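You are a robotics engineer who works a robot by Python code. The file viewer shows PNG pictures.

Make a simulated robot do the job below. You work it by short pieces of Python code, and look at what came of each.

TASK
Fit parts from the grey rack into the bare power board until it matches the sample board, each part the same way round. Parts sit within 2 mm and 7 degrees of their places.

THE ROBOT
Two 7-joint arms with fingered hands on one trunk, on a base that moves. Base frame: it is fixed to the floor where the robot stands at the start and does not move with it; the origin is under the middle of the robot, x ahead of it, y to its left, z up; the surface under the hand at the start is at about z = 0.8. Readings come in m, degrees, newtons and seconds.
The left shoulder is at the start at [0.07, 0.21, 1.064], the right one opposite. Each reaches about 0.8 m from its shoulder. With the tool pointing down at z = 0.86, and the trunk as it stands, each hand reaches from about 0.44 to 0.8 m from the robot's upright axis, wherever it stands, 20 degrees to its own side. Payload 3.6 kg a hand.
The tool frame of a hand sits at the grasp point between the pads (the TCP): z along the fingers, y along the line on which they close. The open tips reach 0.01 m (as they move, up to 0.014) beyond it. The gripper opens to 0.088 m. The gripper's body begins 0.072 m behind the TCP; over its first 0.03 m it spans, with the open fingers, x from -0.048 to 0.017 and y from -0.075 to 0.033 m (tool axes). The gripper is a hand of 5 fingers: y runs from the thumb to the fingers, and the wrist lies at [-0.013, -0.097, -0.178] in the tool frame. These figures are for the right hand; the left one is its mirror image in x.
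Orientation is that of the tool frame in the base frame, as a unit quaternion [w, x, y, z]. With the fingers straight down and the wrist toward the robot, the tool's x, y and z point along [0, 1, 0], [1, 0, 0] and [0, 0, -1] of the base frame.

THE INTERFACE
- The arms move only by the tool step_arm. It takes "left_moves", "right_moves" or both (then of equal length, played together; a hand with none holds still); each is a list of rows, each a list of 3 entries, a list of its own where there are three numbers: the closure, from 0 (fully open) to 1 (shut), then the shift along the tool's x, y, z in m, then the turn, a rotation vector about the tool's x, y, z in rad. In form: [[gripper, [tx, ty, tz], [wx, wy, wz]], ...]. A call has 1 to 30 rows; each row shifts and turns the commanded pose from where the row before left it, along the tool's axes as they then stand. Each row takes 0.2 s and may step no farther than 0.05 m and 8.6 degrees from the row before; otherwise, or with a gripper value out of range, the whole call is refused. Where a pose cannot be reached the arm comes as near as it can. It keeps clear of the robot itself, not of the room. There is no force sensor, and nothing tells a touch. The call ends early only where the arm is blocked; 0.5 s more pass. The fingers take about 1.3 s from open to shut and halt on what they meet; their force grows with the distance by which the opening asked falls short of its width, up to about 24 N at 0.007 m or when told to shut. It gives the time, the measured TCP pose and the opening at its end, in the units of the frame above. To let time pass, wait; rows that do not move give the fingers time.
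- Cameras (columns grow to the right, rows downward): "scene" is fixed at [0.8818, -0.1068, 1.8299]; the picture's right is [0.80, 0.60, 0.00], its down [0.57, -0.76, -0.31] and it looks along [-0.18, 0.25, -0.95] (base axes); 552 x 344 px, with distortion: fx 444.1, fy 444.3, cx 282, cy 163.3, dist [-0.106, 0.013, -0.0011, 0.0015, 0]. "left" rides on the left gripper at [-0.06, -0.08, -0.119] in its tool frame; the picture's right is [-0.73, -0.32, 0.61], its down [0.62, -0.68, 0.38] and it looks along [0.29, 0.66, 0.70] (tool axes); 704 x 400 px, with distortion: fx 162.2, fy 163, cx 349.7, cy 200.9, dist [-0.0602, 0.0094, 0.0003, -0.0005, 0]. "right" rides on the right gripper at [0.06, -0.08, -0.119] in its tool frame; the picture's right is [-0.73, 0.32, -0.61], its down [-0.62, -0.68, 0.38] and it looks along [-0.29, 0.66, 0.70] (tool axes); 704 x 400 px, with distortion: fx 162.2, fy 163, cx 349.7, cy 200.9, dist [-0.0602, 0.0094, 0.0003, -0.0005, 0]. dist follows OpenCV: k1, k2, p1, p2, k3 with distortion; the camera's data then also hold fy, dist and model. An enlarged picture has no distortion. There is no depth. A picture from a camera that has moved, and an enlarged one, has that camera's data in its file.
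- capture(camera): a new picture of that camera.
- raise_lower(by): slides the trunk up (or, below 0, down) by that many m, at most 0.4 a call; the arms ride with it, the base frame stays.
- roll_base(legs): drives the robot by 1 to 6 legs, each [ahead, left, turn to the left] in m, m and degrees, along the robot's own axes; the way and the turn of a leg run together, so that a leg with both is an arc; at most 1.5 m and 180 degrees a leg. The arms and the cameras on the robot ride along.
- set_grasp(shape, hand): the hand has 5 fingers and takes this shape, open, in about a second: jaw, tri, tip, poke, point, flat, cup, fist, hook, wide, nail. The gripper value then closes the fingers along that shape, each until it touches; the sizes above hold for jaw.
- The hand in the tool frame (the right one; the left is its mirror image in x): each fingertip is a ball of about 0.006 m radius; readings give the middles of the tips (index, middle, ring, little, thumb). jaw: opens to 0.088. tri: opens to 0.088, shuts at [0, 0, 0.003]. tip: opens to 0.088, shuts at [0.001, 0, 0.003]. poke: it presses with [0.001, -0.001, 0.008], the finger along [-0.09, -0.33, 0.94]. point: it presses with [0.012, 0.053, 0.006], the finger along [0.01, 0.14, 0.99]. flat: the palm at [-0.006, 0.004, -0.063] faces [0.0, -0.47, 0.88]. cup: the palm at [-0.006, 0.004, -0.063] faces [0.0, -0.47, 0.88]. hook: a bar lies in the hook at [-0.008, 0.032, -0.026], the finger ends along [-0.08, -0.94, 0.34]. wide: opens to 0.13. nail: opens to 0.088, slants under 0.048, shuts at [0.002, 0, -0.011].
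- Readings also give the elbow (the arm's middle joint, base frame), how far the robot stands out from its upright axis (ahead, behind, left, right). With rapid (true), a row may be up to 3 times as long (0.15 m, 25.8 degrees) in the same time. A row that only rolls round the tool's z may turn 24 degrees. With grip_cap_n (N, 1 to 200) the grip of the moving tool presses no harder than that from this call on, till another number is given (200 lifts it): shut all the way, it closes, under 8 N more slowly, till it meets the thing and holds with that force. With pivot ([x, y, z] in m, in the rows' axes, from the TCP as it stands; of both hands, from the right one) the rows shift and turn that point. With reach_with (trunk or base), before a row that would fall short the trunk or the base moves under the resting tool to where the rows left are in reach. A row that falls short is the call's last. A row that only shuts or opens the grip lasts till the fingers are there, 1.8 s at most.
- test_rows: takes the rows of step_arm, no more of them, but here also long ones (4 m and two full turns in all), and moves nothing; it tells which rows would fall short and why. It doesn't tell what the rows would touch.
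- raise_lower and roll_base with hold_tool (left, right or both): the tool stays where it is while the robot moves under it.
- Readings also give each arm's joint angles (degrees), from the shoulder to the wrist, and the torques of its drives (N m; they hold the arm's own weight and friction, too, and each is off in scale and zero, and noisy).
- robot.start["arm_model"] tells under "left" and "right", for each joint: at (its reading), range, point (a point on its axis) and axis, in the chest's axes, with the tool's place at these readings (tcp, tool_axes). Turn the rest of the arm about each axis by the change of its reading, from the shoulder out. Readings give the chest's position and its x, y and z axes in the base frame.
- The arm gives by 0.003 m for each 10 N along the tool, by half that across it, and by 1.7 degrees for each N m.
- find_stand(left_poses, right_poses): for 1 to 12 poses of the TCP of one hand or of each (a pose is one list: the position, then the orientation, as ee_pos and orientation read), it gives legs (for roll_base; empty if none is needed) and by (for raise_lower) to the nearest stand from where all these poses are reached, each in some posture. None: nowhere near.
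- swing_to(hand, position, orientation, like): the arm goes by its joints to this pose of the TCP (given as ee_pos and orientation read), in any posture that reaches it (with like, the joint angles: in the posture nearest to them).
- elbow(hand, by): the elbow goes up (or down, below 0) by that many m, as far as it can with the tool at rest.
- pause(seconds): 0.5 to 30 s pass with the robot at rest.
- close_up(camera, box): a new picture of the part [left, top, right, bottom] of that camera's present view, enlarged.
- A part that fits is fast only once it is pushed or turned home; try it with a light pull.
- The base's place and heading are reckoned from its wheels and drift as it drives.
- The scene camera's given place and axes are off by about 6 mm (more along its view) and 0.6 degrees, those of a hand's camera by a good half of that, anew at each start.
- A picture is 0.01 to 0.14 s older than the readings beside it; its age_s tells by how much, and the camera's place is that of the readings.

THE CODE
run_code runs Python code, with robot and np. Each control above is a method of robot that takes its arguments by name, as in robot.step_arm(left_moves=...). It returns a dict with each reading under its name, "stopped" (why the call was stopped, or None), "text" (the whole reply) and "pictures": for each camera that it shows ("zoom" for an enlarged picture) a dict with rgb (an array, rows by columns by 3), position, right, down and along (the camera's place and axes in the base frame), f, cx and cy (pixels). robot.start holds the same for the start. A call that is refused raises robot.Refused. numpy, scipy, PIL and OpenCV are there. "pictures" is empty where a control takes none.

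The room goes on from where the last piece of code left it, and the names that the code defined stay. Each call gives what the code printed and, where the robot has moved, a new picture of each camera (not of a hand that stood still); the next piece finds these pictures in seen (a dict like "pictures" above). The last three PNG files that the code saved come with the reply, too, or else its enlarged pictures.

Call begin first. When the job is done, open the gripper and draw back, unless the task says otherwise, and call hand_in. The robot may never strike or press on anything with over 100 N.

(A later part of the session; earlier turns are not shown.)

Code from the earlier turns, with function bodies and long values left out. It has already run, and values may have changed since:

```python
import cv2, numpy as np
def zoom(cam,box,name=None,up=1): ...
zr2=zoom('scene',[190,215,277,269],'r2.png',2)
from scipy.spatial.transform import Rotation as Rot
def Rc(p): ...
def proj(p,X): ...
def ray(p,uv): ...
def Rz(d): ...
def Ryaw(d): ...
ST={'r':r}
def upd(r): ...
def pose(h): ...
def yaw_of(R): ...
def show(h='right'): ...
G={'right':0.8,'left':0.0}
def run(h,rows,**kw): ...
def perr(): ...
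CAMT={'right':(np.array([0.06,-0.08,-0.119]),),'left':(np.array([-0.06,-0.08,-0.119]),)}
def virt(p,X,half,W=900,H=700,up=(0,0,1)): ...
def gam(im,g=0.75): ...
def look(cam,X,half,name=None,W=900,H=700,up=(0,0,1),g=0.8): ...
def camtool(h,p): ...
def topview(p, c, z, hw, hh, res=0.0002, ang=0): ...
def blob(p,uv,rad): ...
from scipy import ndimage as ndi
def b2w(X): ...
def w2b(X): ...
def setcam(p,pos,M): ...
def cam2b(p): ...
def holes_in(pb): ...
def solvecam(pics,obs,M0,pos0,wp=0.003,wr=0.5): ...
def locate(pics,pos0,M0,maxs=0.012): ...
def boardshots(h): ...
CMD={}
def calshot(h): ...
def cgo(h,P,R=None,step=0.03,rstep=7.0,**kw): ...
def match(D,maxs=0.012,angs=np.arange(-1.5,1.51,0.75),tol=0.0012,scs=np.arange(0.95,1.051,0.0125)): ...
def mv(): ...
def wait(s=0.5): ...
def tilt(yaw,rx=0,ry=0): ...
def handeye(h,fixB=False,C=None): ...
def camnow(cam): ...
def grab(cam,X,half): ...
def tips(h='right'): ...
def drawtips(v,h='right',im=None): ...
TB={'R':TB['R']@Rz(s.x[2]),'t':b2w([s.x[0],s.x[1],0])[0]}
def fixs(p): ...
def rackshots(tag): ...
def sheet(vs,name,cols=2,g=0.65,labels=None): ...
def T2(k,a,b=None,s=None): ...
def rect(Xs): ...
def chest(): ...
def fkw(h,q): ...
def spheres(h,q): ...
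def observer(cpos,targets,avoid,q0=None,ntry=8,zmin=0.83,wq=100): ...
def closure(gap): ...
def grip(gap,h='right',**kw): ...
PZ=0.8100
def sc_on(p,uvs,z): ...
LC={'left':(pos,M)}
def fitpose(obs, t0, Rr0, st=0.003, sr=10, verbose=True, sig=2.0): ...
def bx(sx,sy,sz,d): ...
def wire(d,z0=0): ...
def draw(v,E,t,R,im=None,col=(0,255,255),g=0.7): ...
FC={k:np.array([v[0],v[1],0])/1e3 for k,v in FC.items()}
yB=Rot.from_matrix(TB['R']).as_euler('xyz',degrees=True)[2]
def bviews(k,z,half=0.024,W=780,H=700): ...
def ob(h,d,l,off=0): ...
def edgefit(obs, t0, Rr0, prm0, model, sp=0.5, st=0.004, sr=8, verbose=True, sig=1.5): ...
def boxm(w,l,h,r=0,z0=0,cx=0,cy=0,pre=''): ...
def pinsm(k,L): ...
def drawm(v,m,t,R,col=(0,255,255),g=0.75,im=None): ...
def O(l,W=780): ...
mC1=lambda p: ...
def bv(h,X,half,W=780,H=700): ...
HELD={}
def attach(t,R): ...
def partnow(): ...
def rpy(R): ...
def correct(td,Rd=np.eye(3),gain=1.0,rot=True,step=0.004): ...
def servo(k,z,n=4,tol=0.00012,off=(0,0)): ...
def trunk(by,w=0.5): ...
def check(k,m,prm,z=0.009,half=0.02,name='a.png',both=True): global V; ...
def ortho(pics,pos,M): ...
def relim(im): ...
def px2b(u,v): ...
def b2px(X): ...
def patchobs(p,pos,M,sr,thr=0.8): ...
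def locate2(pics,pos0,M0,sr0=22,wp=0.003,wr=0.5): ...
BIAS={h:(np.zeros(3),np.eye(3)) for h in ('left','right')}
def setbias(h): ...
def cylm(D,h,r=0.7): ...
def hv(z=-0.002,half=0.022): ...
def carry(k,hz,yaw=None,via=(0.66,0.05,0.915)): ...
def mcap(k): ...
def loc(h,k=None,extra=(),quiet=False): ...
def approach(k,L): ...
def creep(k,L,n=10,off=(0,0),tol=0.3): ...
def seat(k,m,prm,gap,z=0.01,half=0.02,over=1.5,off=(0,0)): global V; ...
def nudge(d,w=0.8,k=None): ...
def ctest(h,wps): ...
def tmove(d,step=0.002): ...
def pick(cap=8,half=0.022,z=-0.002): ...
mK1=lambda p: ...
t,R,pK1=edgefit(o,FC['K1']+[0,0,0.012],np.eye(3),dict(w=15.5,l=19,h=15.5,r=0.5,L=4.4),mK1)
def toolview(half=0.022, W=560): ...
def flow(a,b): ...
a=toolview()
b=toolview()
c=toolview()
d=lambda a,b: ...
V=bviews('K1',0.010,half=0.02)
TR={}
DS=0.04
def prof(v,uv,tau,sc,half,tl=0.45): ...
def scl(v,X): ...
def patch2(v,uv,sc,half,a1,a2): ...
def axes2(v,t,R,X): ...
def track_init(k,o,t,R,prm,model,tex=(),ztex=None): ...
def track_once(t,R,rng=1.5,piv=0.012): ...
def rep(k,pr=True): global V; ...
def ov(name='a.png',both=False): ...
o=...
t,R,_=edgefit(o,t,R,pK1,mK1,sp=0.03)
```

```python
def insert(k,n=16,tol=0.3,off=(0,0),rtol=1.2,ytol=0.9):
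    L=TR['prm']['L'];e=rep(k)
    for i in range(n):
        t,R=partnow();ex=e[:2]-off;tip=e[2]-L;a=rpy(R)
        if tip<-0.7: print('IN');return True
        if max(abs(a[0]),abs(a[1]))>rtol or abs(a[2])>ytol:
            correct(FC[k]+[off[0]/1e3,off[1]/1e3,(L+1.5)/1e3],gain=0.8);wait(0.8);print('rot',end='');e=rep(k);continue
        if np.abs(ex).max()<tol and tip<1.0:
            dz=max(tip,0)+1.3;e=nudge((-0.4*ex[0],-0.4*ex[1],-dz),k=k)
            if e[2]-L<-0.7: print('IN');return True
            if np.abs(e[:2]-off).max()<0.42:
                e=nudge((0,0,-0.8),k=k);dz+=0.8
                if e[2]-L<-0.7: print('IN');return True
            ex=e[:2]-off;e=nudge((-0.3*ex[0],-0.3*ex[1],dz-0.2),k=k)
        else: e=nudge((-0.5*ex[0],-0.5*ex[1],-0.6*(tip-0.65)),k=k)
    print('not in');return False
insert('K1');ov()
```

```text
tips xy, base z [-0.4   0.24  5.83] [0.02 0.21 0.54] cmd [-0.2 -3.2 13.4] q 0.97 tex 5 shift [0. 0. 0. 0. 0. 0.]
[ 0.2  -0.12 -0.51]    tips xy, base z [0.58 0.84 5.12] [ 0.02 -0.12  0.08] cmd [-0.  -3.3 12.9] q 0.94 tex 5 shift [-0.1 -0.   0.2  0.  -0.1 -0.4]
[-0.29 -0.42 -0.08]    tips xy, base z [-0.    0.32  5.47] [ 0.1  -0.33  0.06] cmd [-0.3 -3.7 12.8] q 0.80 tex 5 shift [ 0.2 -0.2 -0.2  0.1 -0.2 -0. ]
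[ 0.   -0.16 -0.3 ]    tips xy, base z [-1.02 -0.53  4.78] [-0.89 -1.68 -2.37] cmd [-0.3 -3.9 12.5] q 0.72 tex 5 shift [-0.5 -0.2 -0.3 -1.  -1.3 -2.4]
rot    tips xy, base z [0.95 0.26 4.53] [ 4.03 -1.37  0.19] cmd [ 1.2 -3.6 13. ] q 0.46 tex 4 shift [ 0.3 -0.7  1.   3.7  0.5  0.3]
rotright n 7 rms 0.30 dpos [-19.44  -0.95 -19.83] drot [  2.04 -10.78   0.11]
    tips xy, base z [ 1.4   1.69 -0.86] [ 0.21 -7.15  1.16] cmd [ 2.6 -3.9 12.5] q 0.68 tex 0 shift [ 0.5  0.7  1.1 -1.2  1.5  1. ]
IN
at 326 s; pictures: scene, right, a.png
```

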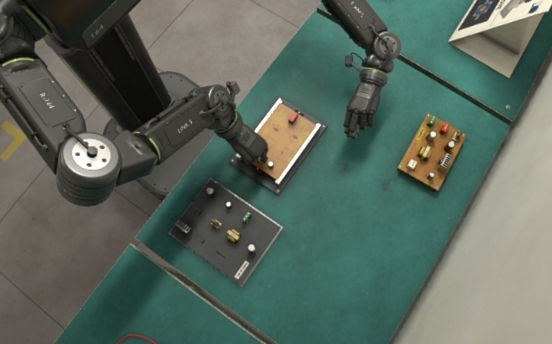

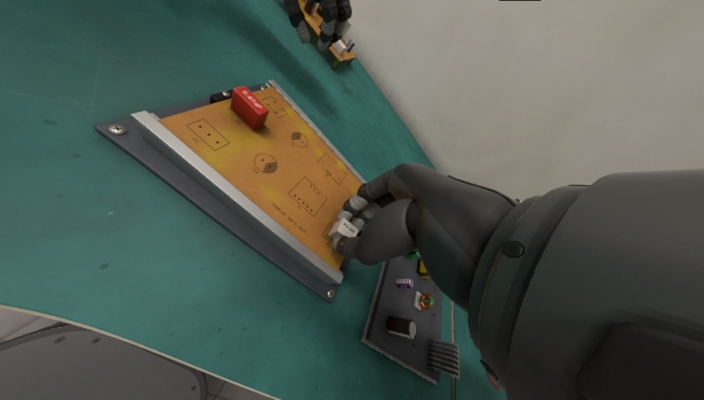

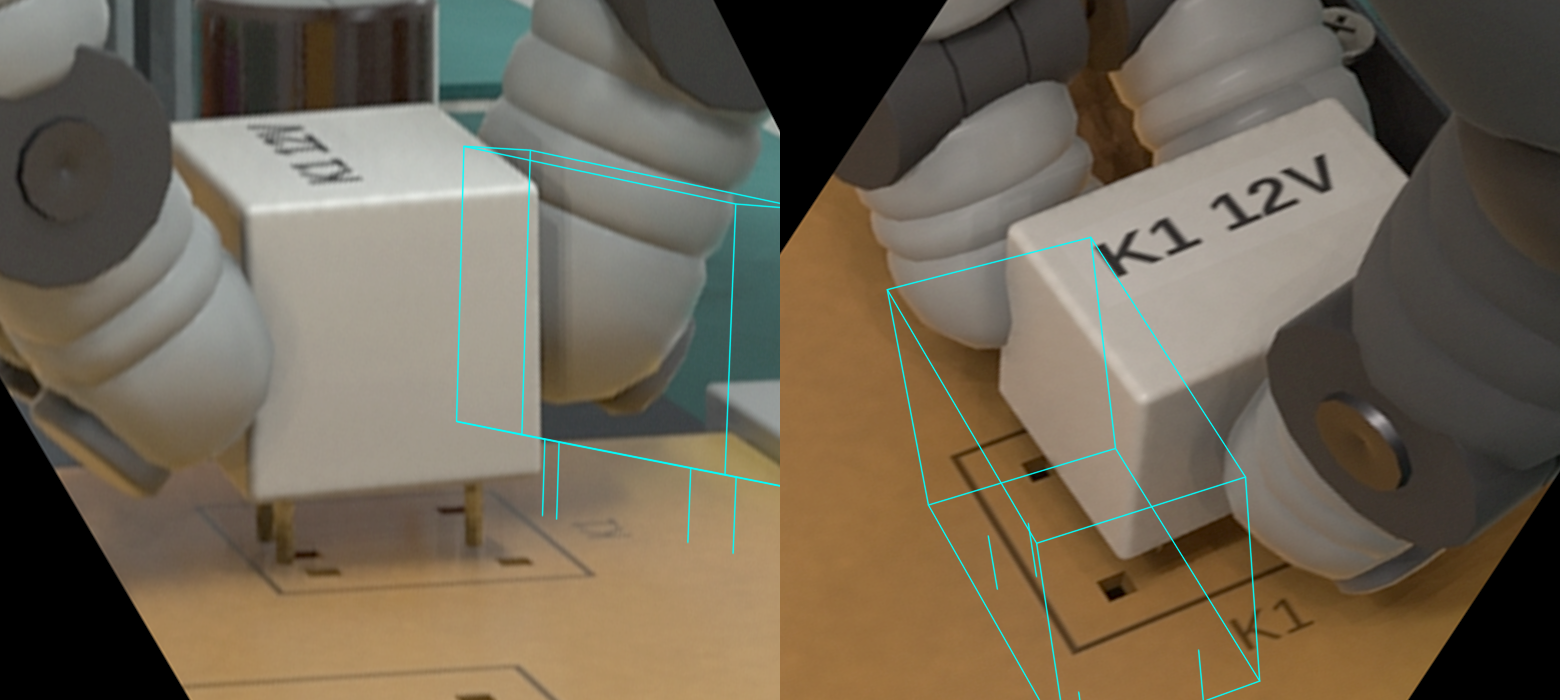

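```python
ne=lambda M:np.abs(M@M.T-np.eye(3)).max()
print('non-orthogonality',ne(CMD['right'][1]),ne(HELD['R']),ne(LC['right'][1]),ne(CAMT['right'][1]),ne(CMD['left'][1]),ne(LC['left'][1]),ne(BIAS['left'][1]))
def orth(M):
    U,_,Vt=np.linalg.svd(M);return U@Vt
for h in CAMT: CAMT[h]=(CAMT[h][0],orth(np.array(CAMT[h][1])))
BIAS={h:(b[0],orth(b[1])) for h,b in BIAS.items()}
upd(robot.step_arm(right_moves=[[G['right'],[0,0,-0.003],[0,0,0]]]));wait(1)
print(CMD['right'][0],pose('right')[0]);show()
CMD['left']=(CMD['left'][0],orth(CMD['left'][1]))
CMD['right']=(pose('right')[0]-[0,0,0.0012],pose('right')[1])
def attach(t,R):
    pos,M=LC['right'];HELD['t']=M@(t-pos);HELD['R']=orth(M@R)
_cgo=cgo
def cgo(h,P,R=None,**kw):
    if R is not None and not np.isscalar(R): R=orth(R)
    return _cgo(h,P,R,**kw)
def resync():
    pos,M=LC['right'];t,Mt=CAMT['right'];Mw=M@TB['R'].T;R=orth(Mw.T@Mt);CMD['right']=(b2w(pos)[0]-R@t,R)
loc('right');resync();loc('left')
V=bviews('K1',0.010,half=0.02);sheet([V['left'],V['right']],'a.png',g=0.7)
print(np.degrees(Rot.from_matrix(CMD['right'][1]@Ryaw(yB).T).as_rotvec()))
```

```text
non-orthogonality 0.2774678184973839 0.3466163889119068 0.16837303841588136 0.00012358000000001201 8.769328557088943e-05 0.0005922492788178468 0.0005224220926322021
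[0.62086685 0.12418874 0.84268654] [0.6222 0.1265 0.849 ]
right P [0.6222 0.1265 0.849 ] yaw 5.81 z [-0.011 -0.06  -0.998] gap 0.0084 q [90.2, 18.2, -121.8, 107.9, 39.3, -66.8, 104.0] t 327.8
right n 59 rms 0.15 dpos [-0.05 -0.66  0.82] drot [-0.07 -0.12 -0.2 ]
left n 57 rms 0.19 dpos [-0.05 -1.45  1.95] drot [ 0.1   0.01 -0.22]
left n 57 rms 0.23 dpos [-0.06 -1.42  1.92] drot [ 0.09  0.02 -0.21]
right n 59 rms 0.13 dpos [ 0.02 -0.11 -0.03] drot [0.05 0.01 0.01]
[-3.48467934  0.64433267  3.7742918 ]
at 328 s; pictures: scene, a.png
```

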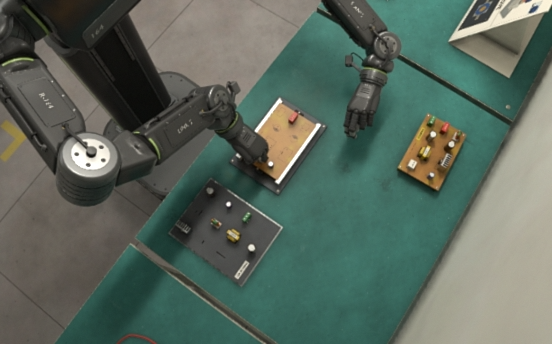

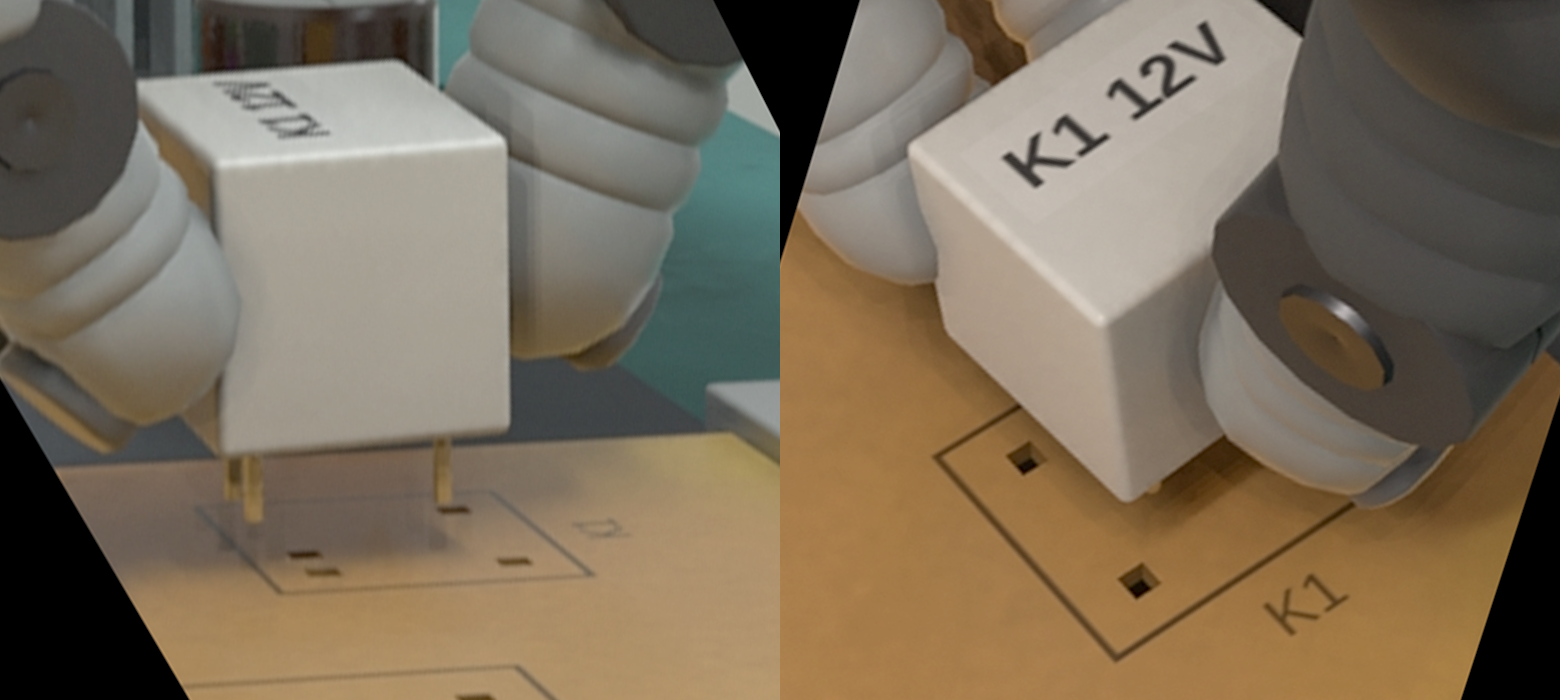

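```python
o=O([('p0',(445,504)),('p2',(254,521)),('p3',(232,499)),('v-+',(507,160),(510,410)),('b+y',(290,452),(490,433),(965,348),(1105,484)),('t-y',(160,77),(385,61),(1255,2),(1295,33)),('t-x',(420,73),(490,124)),
('v++',(912,175),(943,312)),('b-x',(1145,493),(1215,442)),('t+x',(930,131),(1120,8))])
t,R,_=edgefit(o,FC['K1']+[0.003,-0.002,0.007],np.eye(3),pK1,mK1,sp=0.03)
track_init('K1',o,t,R,pK1,mK1,tex=[(1030,160),(1082,130),(1130,95),(1170,70),(1205,48)],ztex=pK1['h']);TR.update(z=0.011,half=0.02)
_rep=rep
def rep(k,pr=True):
    global V
    if TR.get('k')!=k: return _rep(k,pr)
    X=FC[k]+[0,0,TR['z']];V={}
    for h in ('left','right'):
        p=grab(h,b2w(X)[0],TR['half']*1.02);pos,M=loc(h,k,[p],quiet=True);V[h]=virt(setcam(p,pos,M),X,TR['half'],780,700)
    t,R=partnow();t,R,q,x,nt=track_once(t,R);t,R,q,x2,nt=track_once(t,R,0.6);x=x+x2
    tipc=t+R@np.array([0,0,-TR['prm']['L']/1e3]);e=np.r_[(tipc-FC[k])[:2],t[2]]*1e3
    if pr: print('    tips xy, base z',np.round(e,2),rpy(R),'cmd',np.round((w2b(CMD['right'][0])[0]-FC[k])*1e3,1),'q %.2f tex %d shift %s'%(q,nt,np.round(x,1)))
    attach(t,R)
    if q<0.6: ov();raise RuntimeError('poor tracking')
    return e
correct(FC['K1']+[0,0,0.0072]);wait(1);rep('K1');ov()
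```

```text
t [-26.79 -66.77   7.01] rpy [-3.77  1.87  1.68] sd [0.04 0.05 0.03] [0.25 0.23 0.36] {'w': 15.53, 'l': 19.07, 'h': 15.51, 'r': 0.62, 'L': 4.34}
   res [-2, -1, 0, 0, 2, 0, -2, -1, -1, -1, -1, -2, 1, -1, -2, -1, 0, 2, 1, 0, 0, -1, -1, -2]
tracker 39 5
    tips xy, base z [-0.06  1.51  7.96] [ 0.46  0.23 -0.43] cmd [ 0.4 -0.7 18.9] q 0.97 tex 5 shift [ 0.1  0.6  0.1  0.2  0.2 -0.6]
at 330 s; pictures: scene, right, a.png
```

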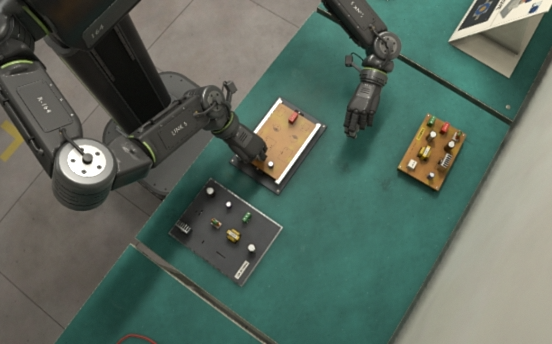

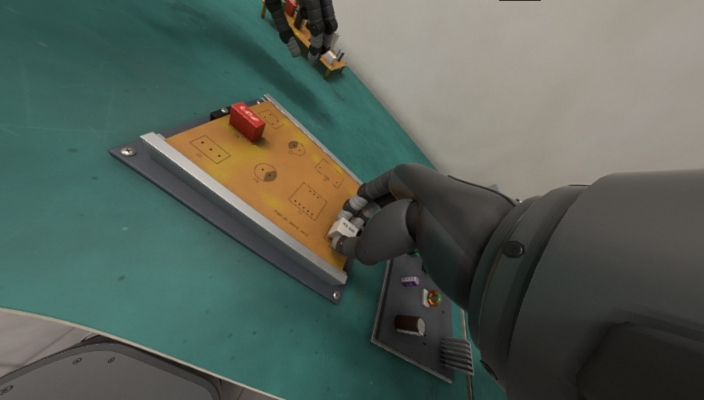

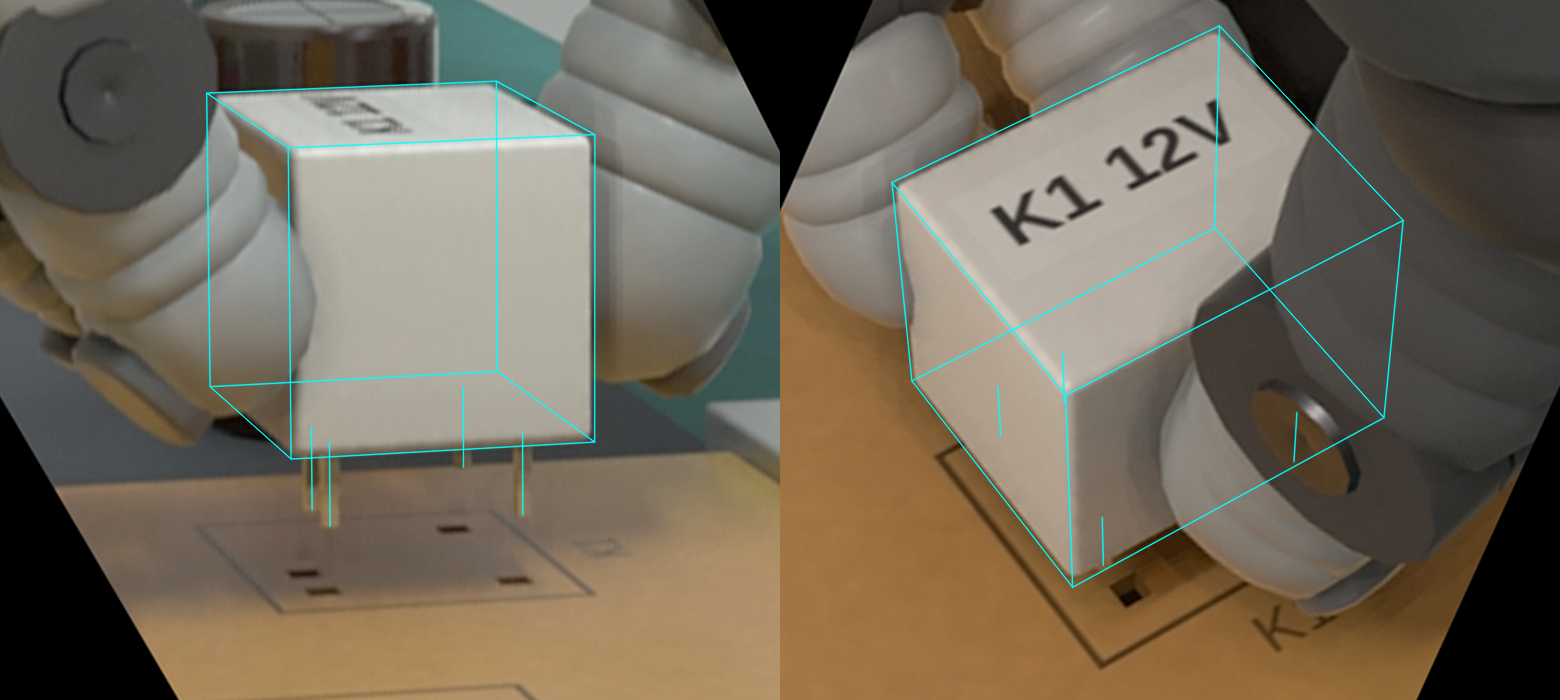

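```python
insert('K1');ov()
```

```text
tips xy, base z [-0.06  1.51  7.96] [ 0.46  0.23 -0.43] cmd [ 0.4 -0.7 18.9] q 0.97 tex 5 shift [0. 0. 0. 0. 0. 0.]
[ 0.03 -0.75 -1.79]    tips xy, base z [-0.43  1.09  6.11] [ 0.44  0.24 -0.58] cmd [ 0.4 -1.5 17.1] q 0.96 tex 5 shift [-0.   0.  -0.   0.  -0.  -0.2]
[ 0.21 -0.55 -0.68]    tips xy, base z [0.14 0.17 5.15] [ 0.24 -0.99 -0.93] cmd [ 0.6 -2.  16.4] q 0.94 tex 5 shift [-0.  -0.9 -0.2 -0.3 -1.2 -0.4]
rot    tips xy, base z [ 0.01 -0.15  5.7 ] [-0.29 -0.25 -0.08] cmd [ 0.8 -2.1 17. ] q 0.94 tex 5 shift [-0.  0.  0. -0. -0.  0.]
[-0.    0.08 -0.43]    tips xy, base z [-0.58 -0.8   5.54] [0.18 0.38 2.3 ] cmd [ 0.8 -2.  16.5] q 0.96 tex 5 shift [-0.  -0.2  0.1  0.5  0.6  2.4]
rot    tips xy, base z [-0.23 -0.31  5.86] [ 0.08  0.54 -0.37] cmd [ 1.1 -1.4 16.8] q 0.96 tex 5 shift [ 0.1  0.1  0.  -0.   0.1 -0.4]
[ 0.11  0.16 -0.53]    tips xy, base z [ 0.05 -0.23  5.29] [ 0.13  0.74 -0.75] cmd [ 1.2 -1.2 16.2] q 0.95 tex 5 shift [ 0.1  0.1  0.   0.   0.2 -0.4]
[-0.02  0.09 -2.27]    tips xy, base z [0.05 0.17 3.04] [ 0.04  0.83 -0.9 ] cmd [ 1.2 -1.1 14. ] q 0.96 tex 5 shift [ 0.   0.  -0.  -0.1  0.1 -0.1]
IN
at 340 s; pictures: scene, right, a.png
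```

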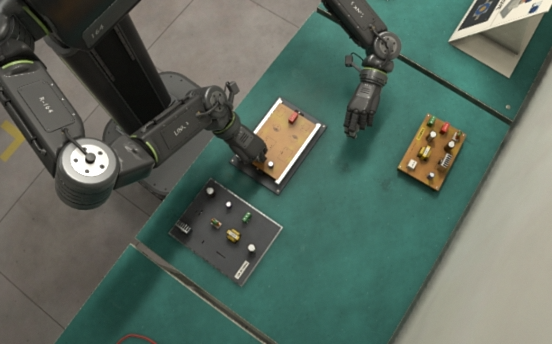

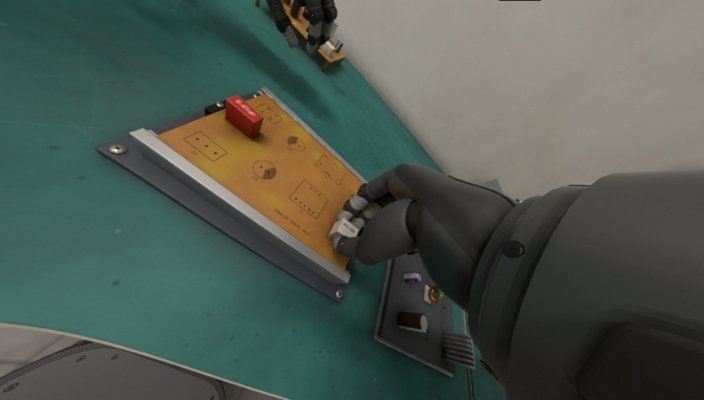

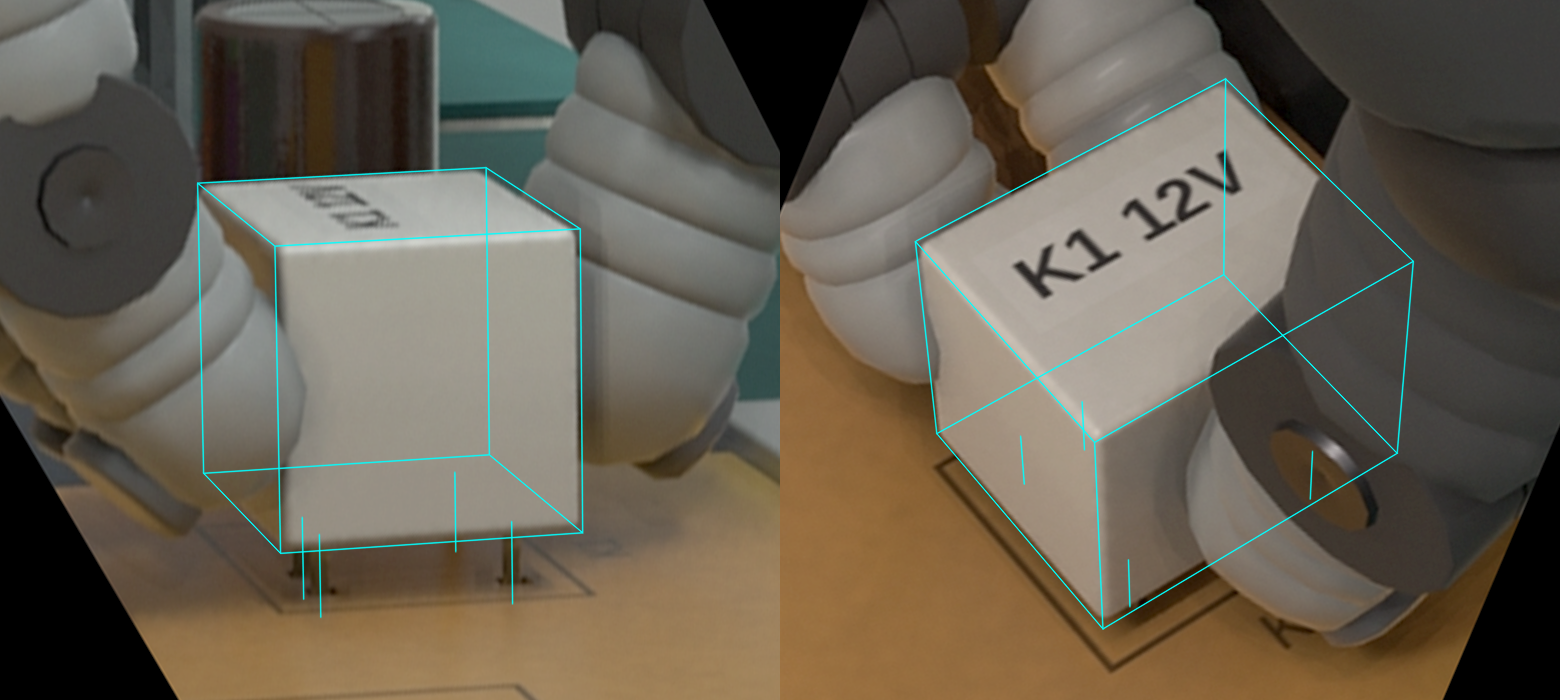

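```python
def seat(k,gap,over=1.2):
    global V
    e=rep(k);tot=e[2]+over;n=int(np.ceil(tot/1.6))
    for i in range(n): e=nudge((-0.3*e[0],-0.3*e[1],-tot/n),k=k)
    for i in range(2):
        if e[2]>0.35: e=nudge((0,0,-0.8),k=k)
    prm=TR['prm'];mm=TR['m']({**prm,'r':0}) if 'r' in prm else TR['m'](prm)
    if e[2]>0.5: print('not down');ov();return
    grip(gap);wait(0.5)
    cgo('right',CMD['right'][0]+[0,0,0.024],step=0.006);wait(0.8)
    V=bviews(k,TR['z'],half=TR['half']);sheet([drawm(V[h],mm,FC[k],np.eye(3)) for h in V],'a.png')
seat('K1',0.024,0.9)
```

```text
tips xy, base z [0.05 0.17 3.04] [ 0.04  0.82 -0.9 ] cmd [ 1.2 -1.1 14. ] q 0.96 tex 5 shift [0. 0. 0. 0. 0. 0.]
[-0.02 -0.05 -1.31]    tips xy, base z [0.28 0.18 2.33] [ 0.04  0.82 -0.9 ] cmd [ 1.2 -1.2 12.7] q 0.95 tex 5 shift [0. 0. 0. 0. 0. 0.]
[-0.08 -0.05 -1.31]    tips xy, base z [ 0.01 -0.11  0.43] [ 0.05  0.83 -0.92] cmd [ 1.1 -1.2 11.3] q 0.94 tex 5 shift [0. 0. 0. 0. 0. 0.]
[-0.    0.03 -1.31]    tips xy, base z [-0.24 -0.48 -0.07] [-0.16  0.02 -0.81] cmd [ 1.1 -1.2 10. ] q 0.93 tex 5 shift [-0.   0.1  0.3 -0.2 -0.8  0.1]
left n 51 rms 0.21 dpos [-0.11 -1.44  1.95] drot [ 0.09  0.02 -0.2 ]
right n 57 rms 0.13 dpos [-0.33  1.23  0.99] drot [0.16 0.28 0.11]
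at 348 s; pictures: scene, right, a.png
```

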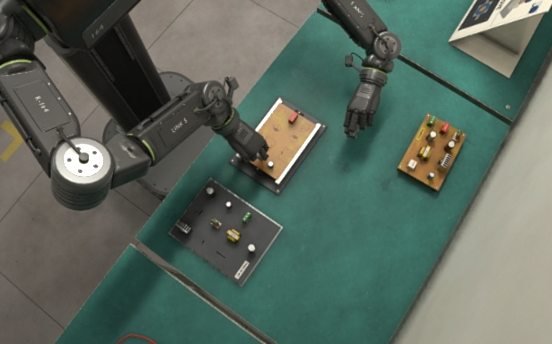

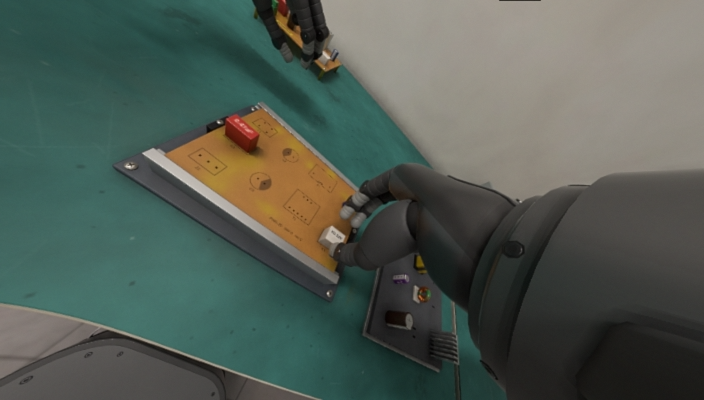

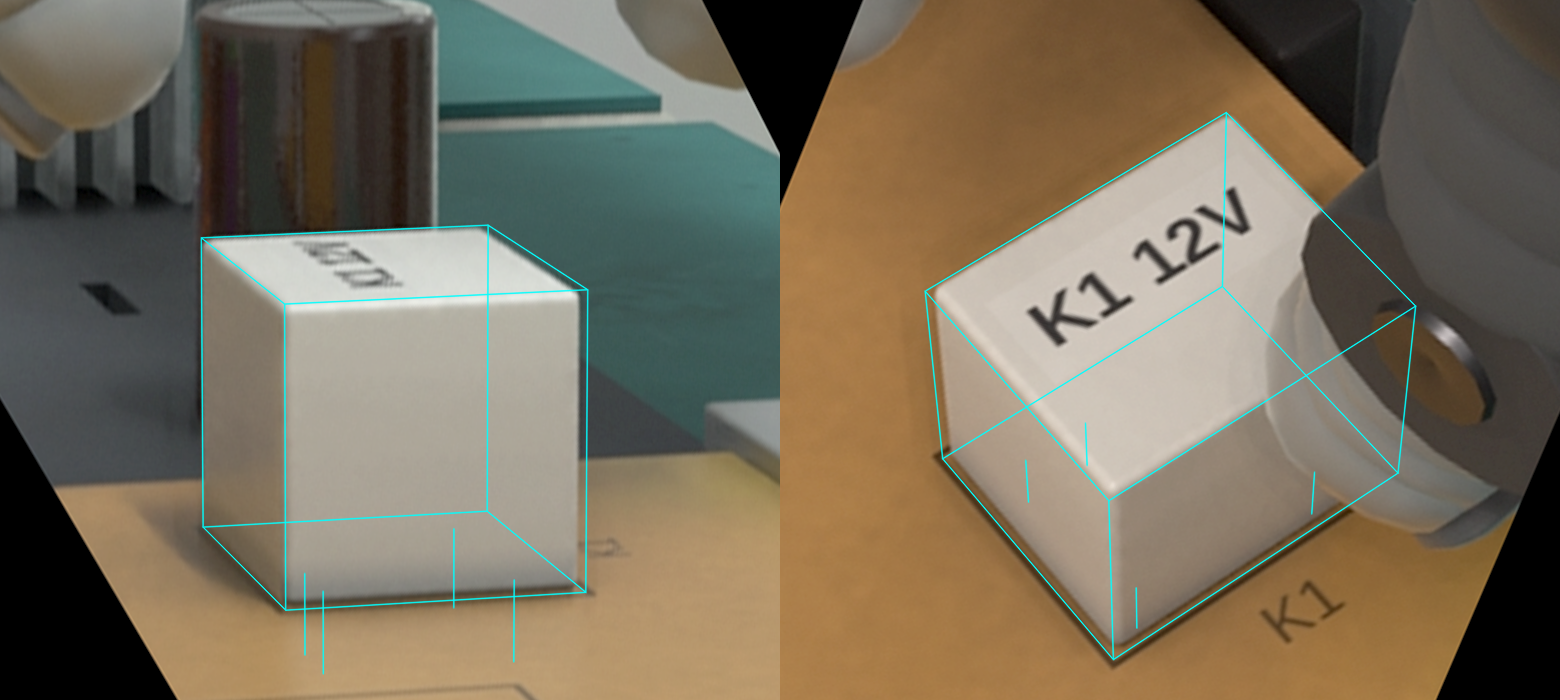

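```python
TR.clear()
def torack(x,y,gap,yaw=92,z=0.862):
    P=CMD['right'][0];cgo('right',[P[0],P[1],0.915],step=0.015);grip(gap)
    cgo('right',[0.66,0.04,0.92],50);cgo('right',[x,y,0.91],yaw);cgo('right',[x,y,z],yaw,step=0.015);wait(1.0);perr()
c=sc_on(zr2,[(498,188),(631,285),(606,317),(471,221)],PZ+0.0257);print(c.mean(0))
torack(0.7005,-0.0555,0.034)
cgo('left',CMD['left'][0]+[-0.058,0,0.004]);wait(1);loc('left');setbias('left')
v=look('right',[0.7005,-0.0555,0.825],0.035,'a.png',g=0.7)
```

```text
[ 0.70114966 -0.05528949  0.8357    ]
   err mm [1.2 0.1 2. ] deg [0.11 0.46 0.29]
left n 56 rms 0.11 dpos [ 1.58 -0.14  1.69] drot [ 0.13  0.01 -0.19]
at 358 s; pictures: scene, right, left, a.png
```

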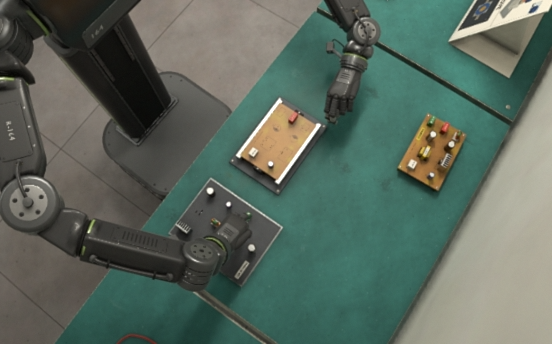

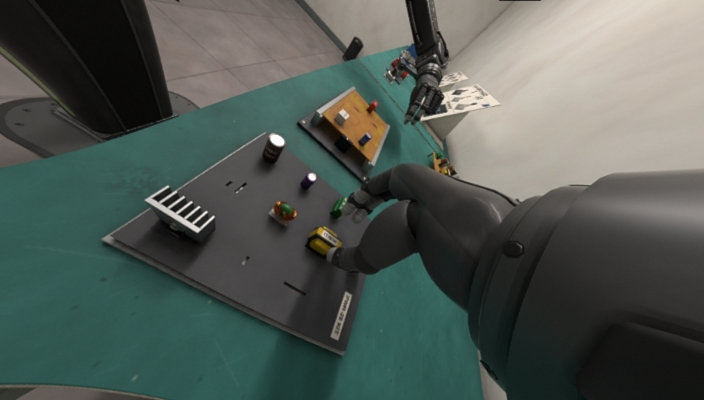

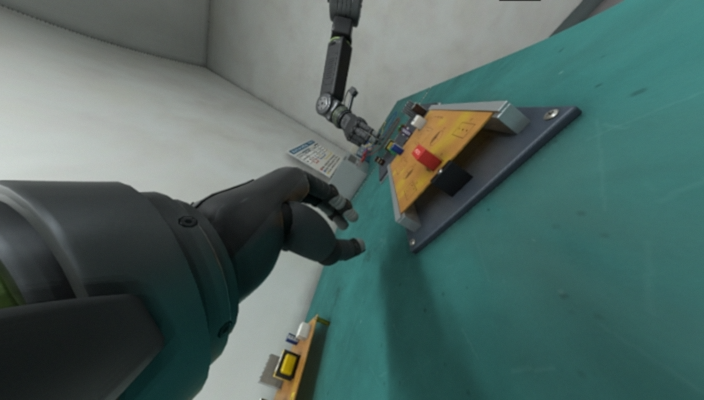

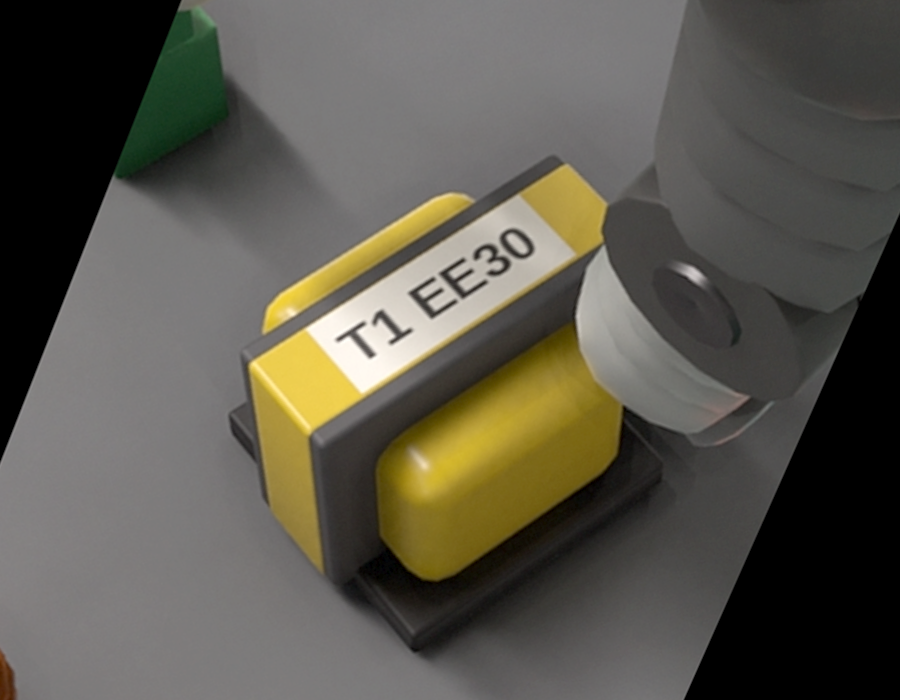

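```python
dT=(30.2,7.5,26);dB=(24.3,24.3,2.5)
o=[(v,bx(*s,dT),uv) for s,uv in [((-1,1,1),(250,362)),((1,1,1),(567,163)),((-1,-1,1),(308,437))]]+[(v,bx(*s,dB),uv) for s,uv in [((-1,-1,0),(415,651)),((1,-1,0),(662,480)),((-1,1,0),(231,433))]]
t,R=fitpose(o,np.array([0.7005,-0.0555,PZ-0.001]),Rz(2),st=0.001,sr=1)
cgo('right',[t[0],t[1]+0.0005,0.84],92,step=0.008);cgo('right',[t[0],t[1]+0.0005,t[2]+0.0155],92,step=0.004);wait(1);perr()
v0=look('right',[t[0],t[1],0.824],0.03,'a.png',g=0.7)
```

```text
t [699.33 -56.32 810.02] rpy [ 1.12 -0.49  2.17] sd [0.19 0.25 0.51] [0.31 0.27 0.27] res [[-3, 3], [5, -7], [0, 0], [1, -2], [-12, 3], [8, 3]]
   err mm [-0.63 -0.38 -0.82] deg [0.11 0.23 0.18]
at 362 s; pictures: scene, right, a.png
```

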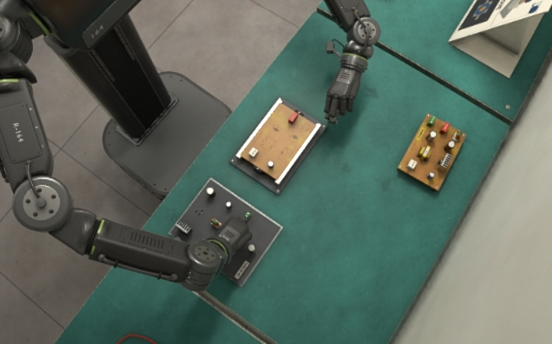

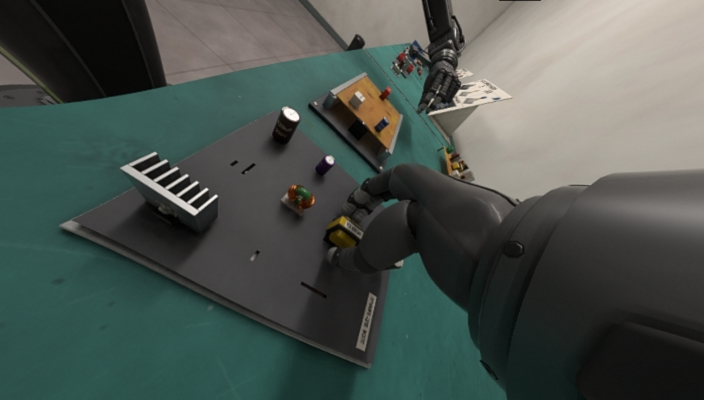

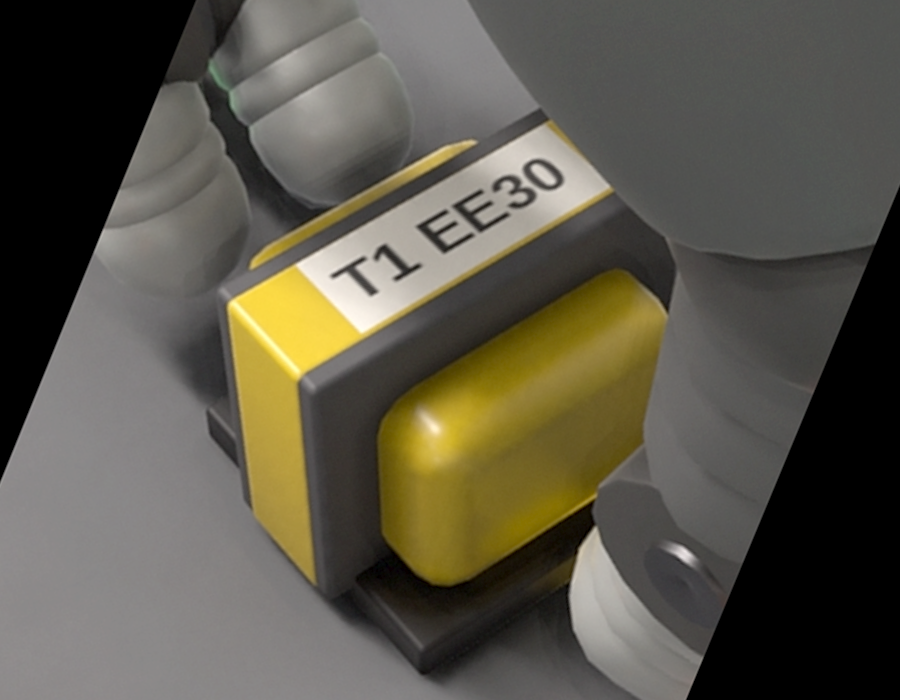

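```python
dB=(25,24,2.5)
o=[(v0,bx(*s,dT),uv) for s,uv in [((-1,1,1),(227,302)),((-1,-1,1),(300,378))]]+[(v0,bx(*s,dB),uv) for s,uv in [((-1,-1,0),(422,674)),((-1,1,0),(208,438))]]
t,R=fitpose(o,t+[0,0,0.001],Rz(2),st=0.001,sr=0.5)
P,Rh=CMD['right'];pt=Rh.T@(t-P)*1e3;print('part in tool',np.round(pt,2))
tmove((np.clip(pt[0],-2,2),np.clip(pt[1]+0.3,-2,2),np.clip(pt[2]-15.5,-2,2)));wait(0.8);pick(10,half=0.028,z=-0.001)
```

```text
t [699.6  -56.5  811.36] rpy [ 1.5  -0.13  2.78] sd [0.22 0.37 0.58] [0.27 0.25 0.33] res [[-1, -3], [0, 0], [-2, 0], [4, 4]]
part in tool [-0.24 -0.69 14.16]
[[0.0078, 0.0161, 0.0035], [-0.0075, 0.0152, 0.0026], [-0.0208, -0.0051, -0.054], [-0.0311, -0.005, -0.0595], [-0.0006, -0.0149, 0.0027]] 0.0182
[[0.0078, 0.0161, 0.0035], [-0.0075, 0.0152, 0.0026], [-0.021, -0.0045, -0.0547], [-0.0311, -0.0047, -0.0591], [-0.0006, -0.0149, 0.0027]] 0.0182
at 369 s; pictures: scene, right, a.png
```

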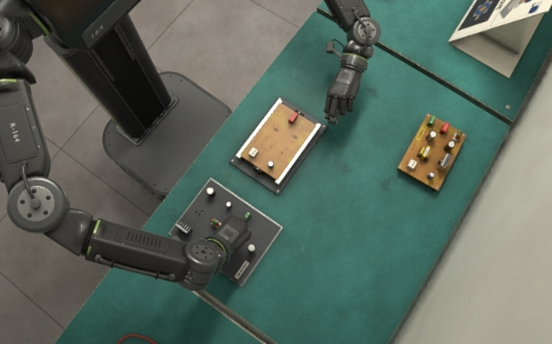

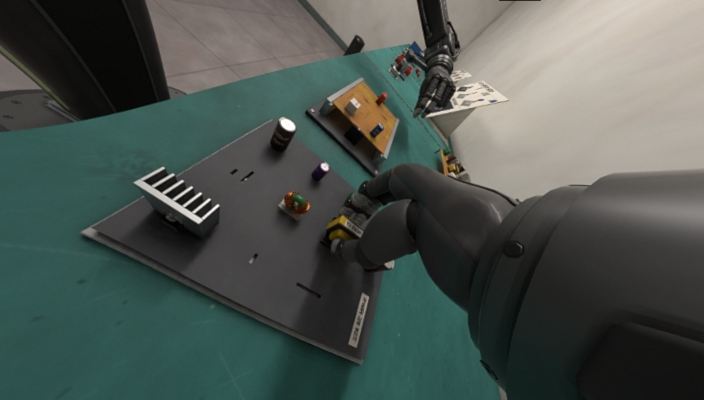

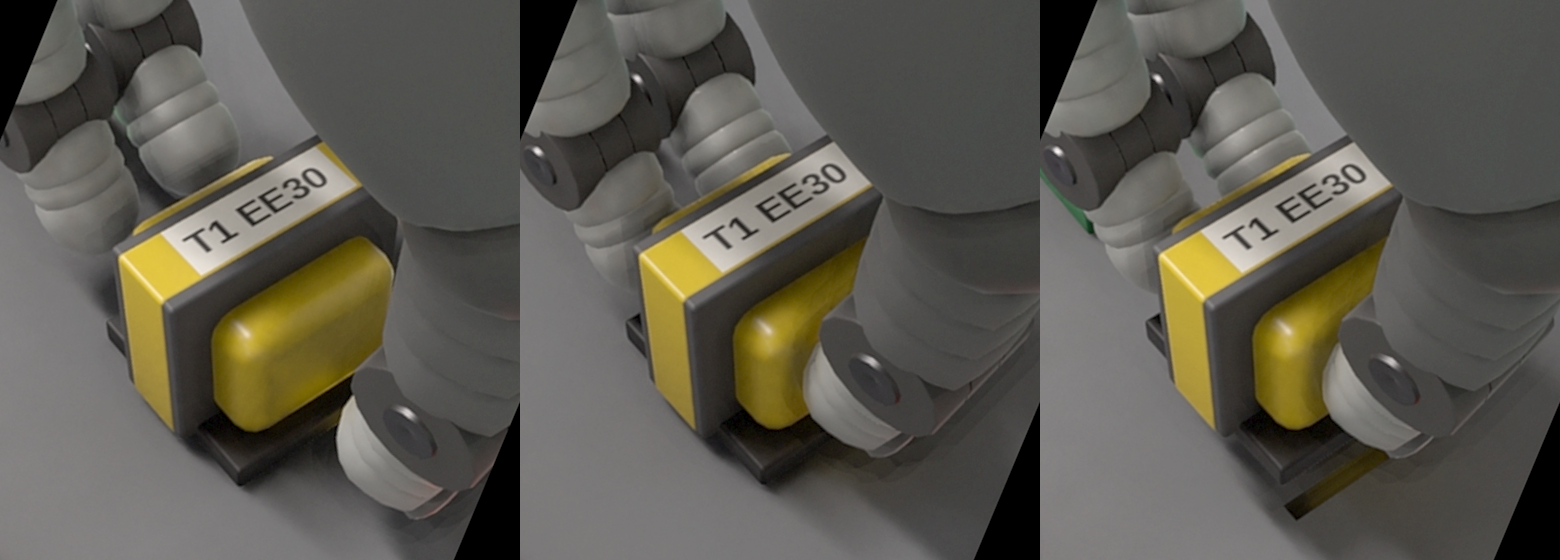

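```python
carry('T1',0.025)
V=bviews('T1',0.018,half=0.025);sheet([V['left'],V['right']],'a.png',g=0.62)
```

```text
err mm [-0.69  0.47  1.44] deg [-0.    0.16  0.09]
right P [0.6303 0.1714 0.8571] yaw 1.94 z [-0.003 -0.    -1.   ] gap 0.0173 q [87.7, 12.6, -117.4, 102.5, 40.9, -69.2, 107.2] t 378.3
left n 54 rms 0.15 dpos [1.63 0.67 1.36] drot [ 0.07  0.02 -0.18]
right n 40 rms 0.14 dpos [-1.42  0.08 -0.05] drot [ 0.08 -0.03  0.03]
at 378 s; pictures: scene, right, a.png
```

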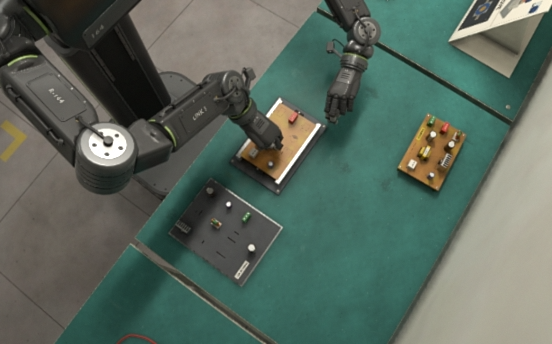

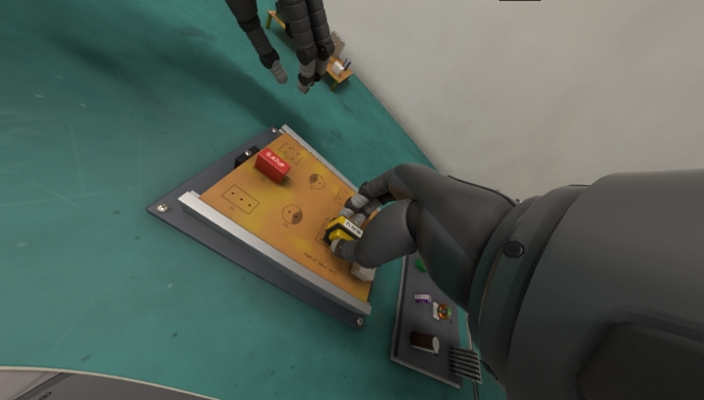

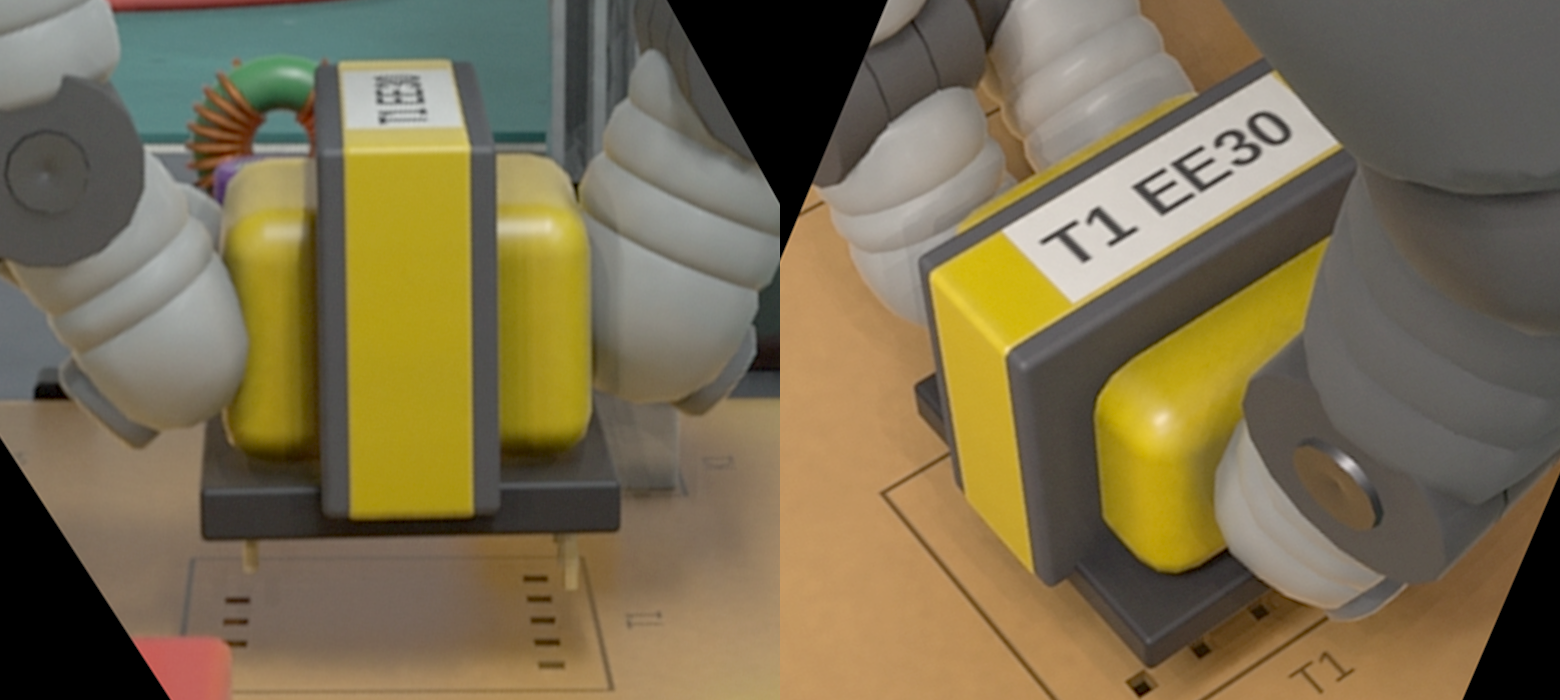

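```python
mT1=lambda p:{**boxm(p['bw'],p['bl'],3.0,0.3),**boxm(p['w'],p['l'],p['h']-3,0,z0=3,pre='T'),**pinsm('T1',p['L'])}
o=O([('p0',(572,589)),('p5',(251,571)),('b+y',(215,539),(605,532),(1080,593),(1140,660)),('v++',(202,500),(202,530),(916,390),(918,412)),('v-+',(620,490),(620,522)),('b-x',(1165,660),(1260,598)),
('Tv++',(344,160),(351,510),(935,310),(964,480)),('Tv-+',(470,160),(473,510),(1008,380),(1031,565)),('Tt+-',(338,62)),('Tt--',(450,60)),('Tt++',(343,149),(930,274)),('Tt-+',(470,147),(1006,352)),('Tt-x',(1030,335),(1335,153)),('Tt+x',(960,253),(1265,74))])
t,R,pT1=edgefit(o,FC['T1']+[0,0,0.008],np.eye(3),dict(bw=25,bl=24,w=7.4,l=30.2,h=26,L=4.4),mT1,sp=0.8)
track_init('T1',o,t,R,pT1,mT1,tex=[(1075,245),(1112,222),(1170,188),(1225,152),(1270,128)],ztex=pT1['h']);TR.update(z=0.015,half=0.025)
correct(FC['T1']+[0,0,0.0072]);wait(1);rep('T1');ov()
```

```text
t [-17.06 -22.4    9.19] rpy [-1.43  0.9   0.55] sd [0.04 0.23 0.08] [0.18 0.1  0.12] {'bw': 25.8, 'bl': 25.43, 'w': 7.5, 'l': 29.66, 'h': 24.91, 'L': 4.36}
   res [-1, -1, 1, 1, -1, 0, 0, 0, -1, 0, -1, 1, 0, 0, 0, 2, 0, -1, 0, -1, 0, 0, 0, 2, 0, 1, 0, 0, 1, -1, -1, -1, 0, -2, -2, 1, -2, 1, -1, -2]
tracker 50 5
    tips xy, base z [-0.11  0.96  7.8 ] [ 0.09  0.03 -0.04] cmd [ 0.8 -0.  23. ] q 0.99 tex 5 shift [-0.   0.   0.1 -0.  -0.   0. ]
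at 380 s; pictures: scene, a.png
```

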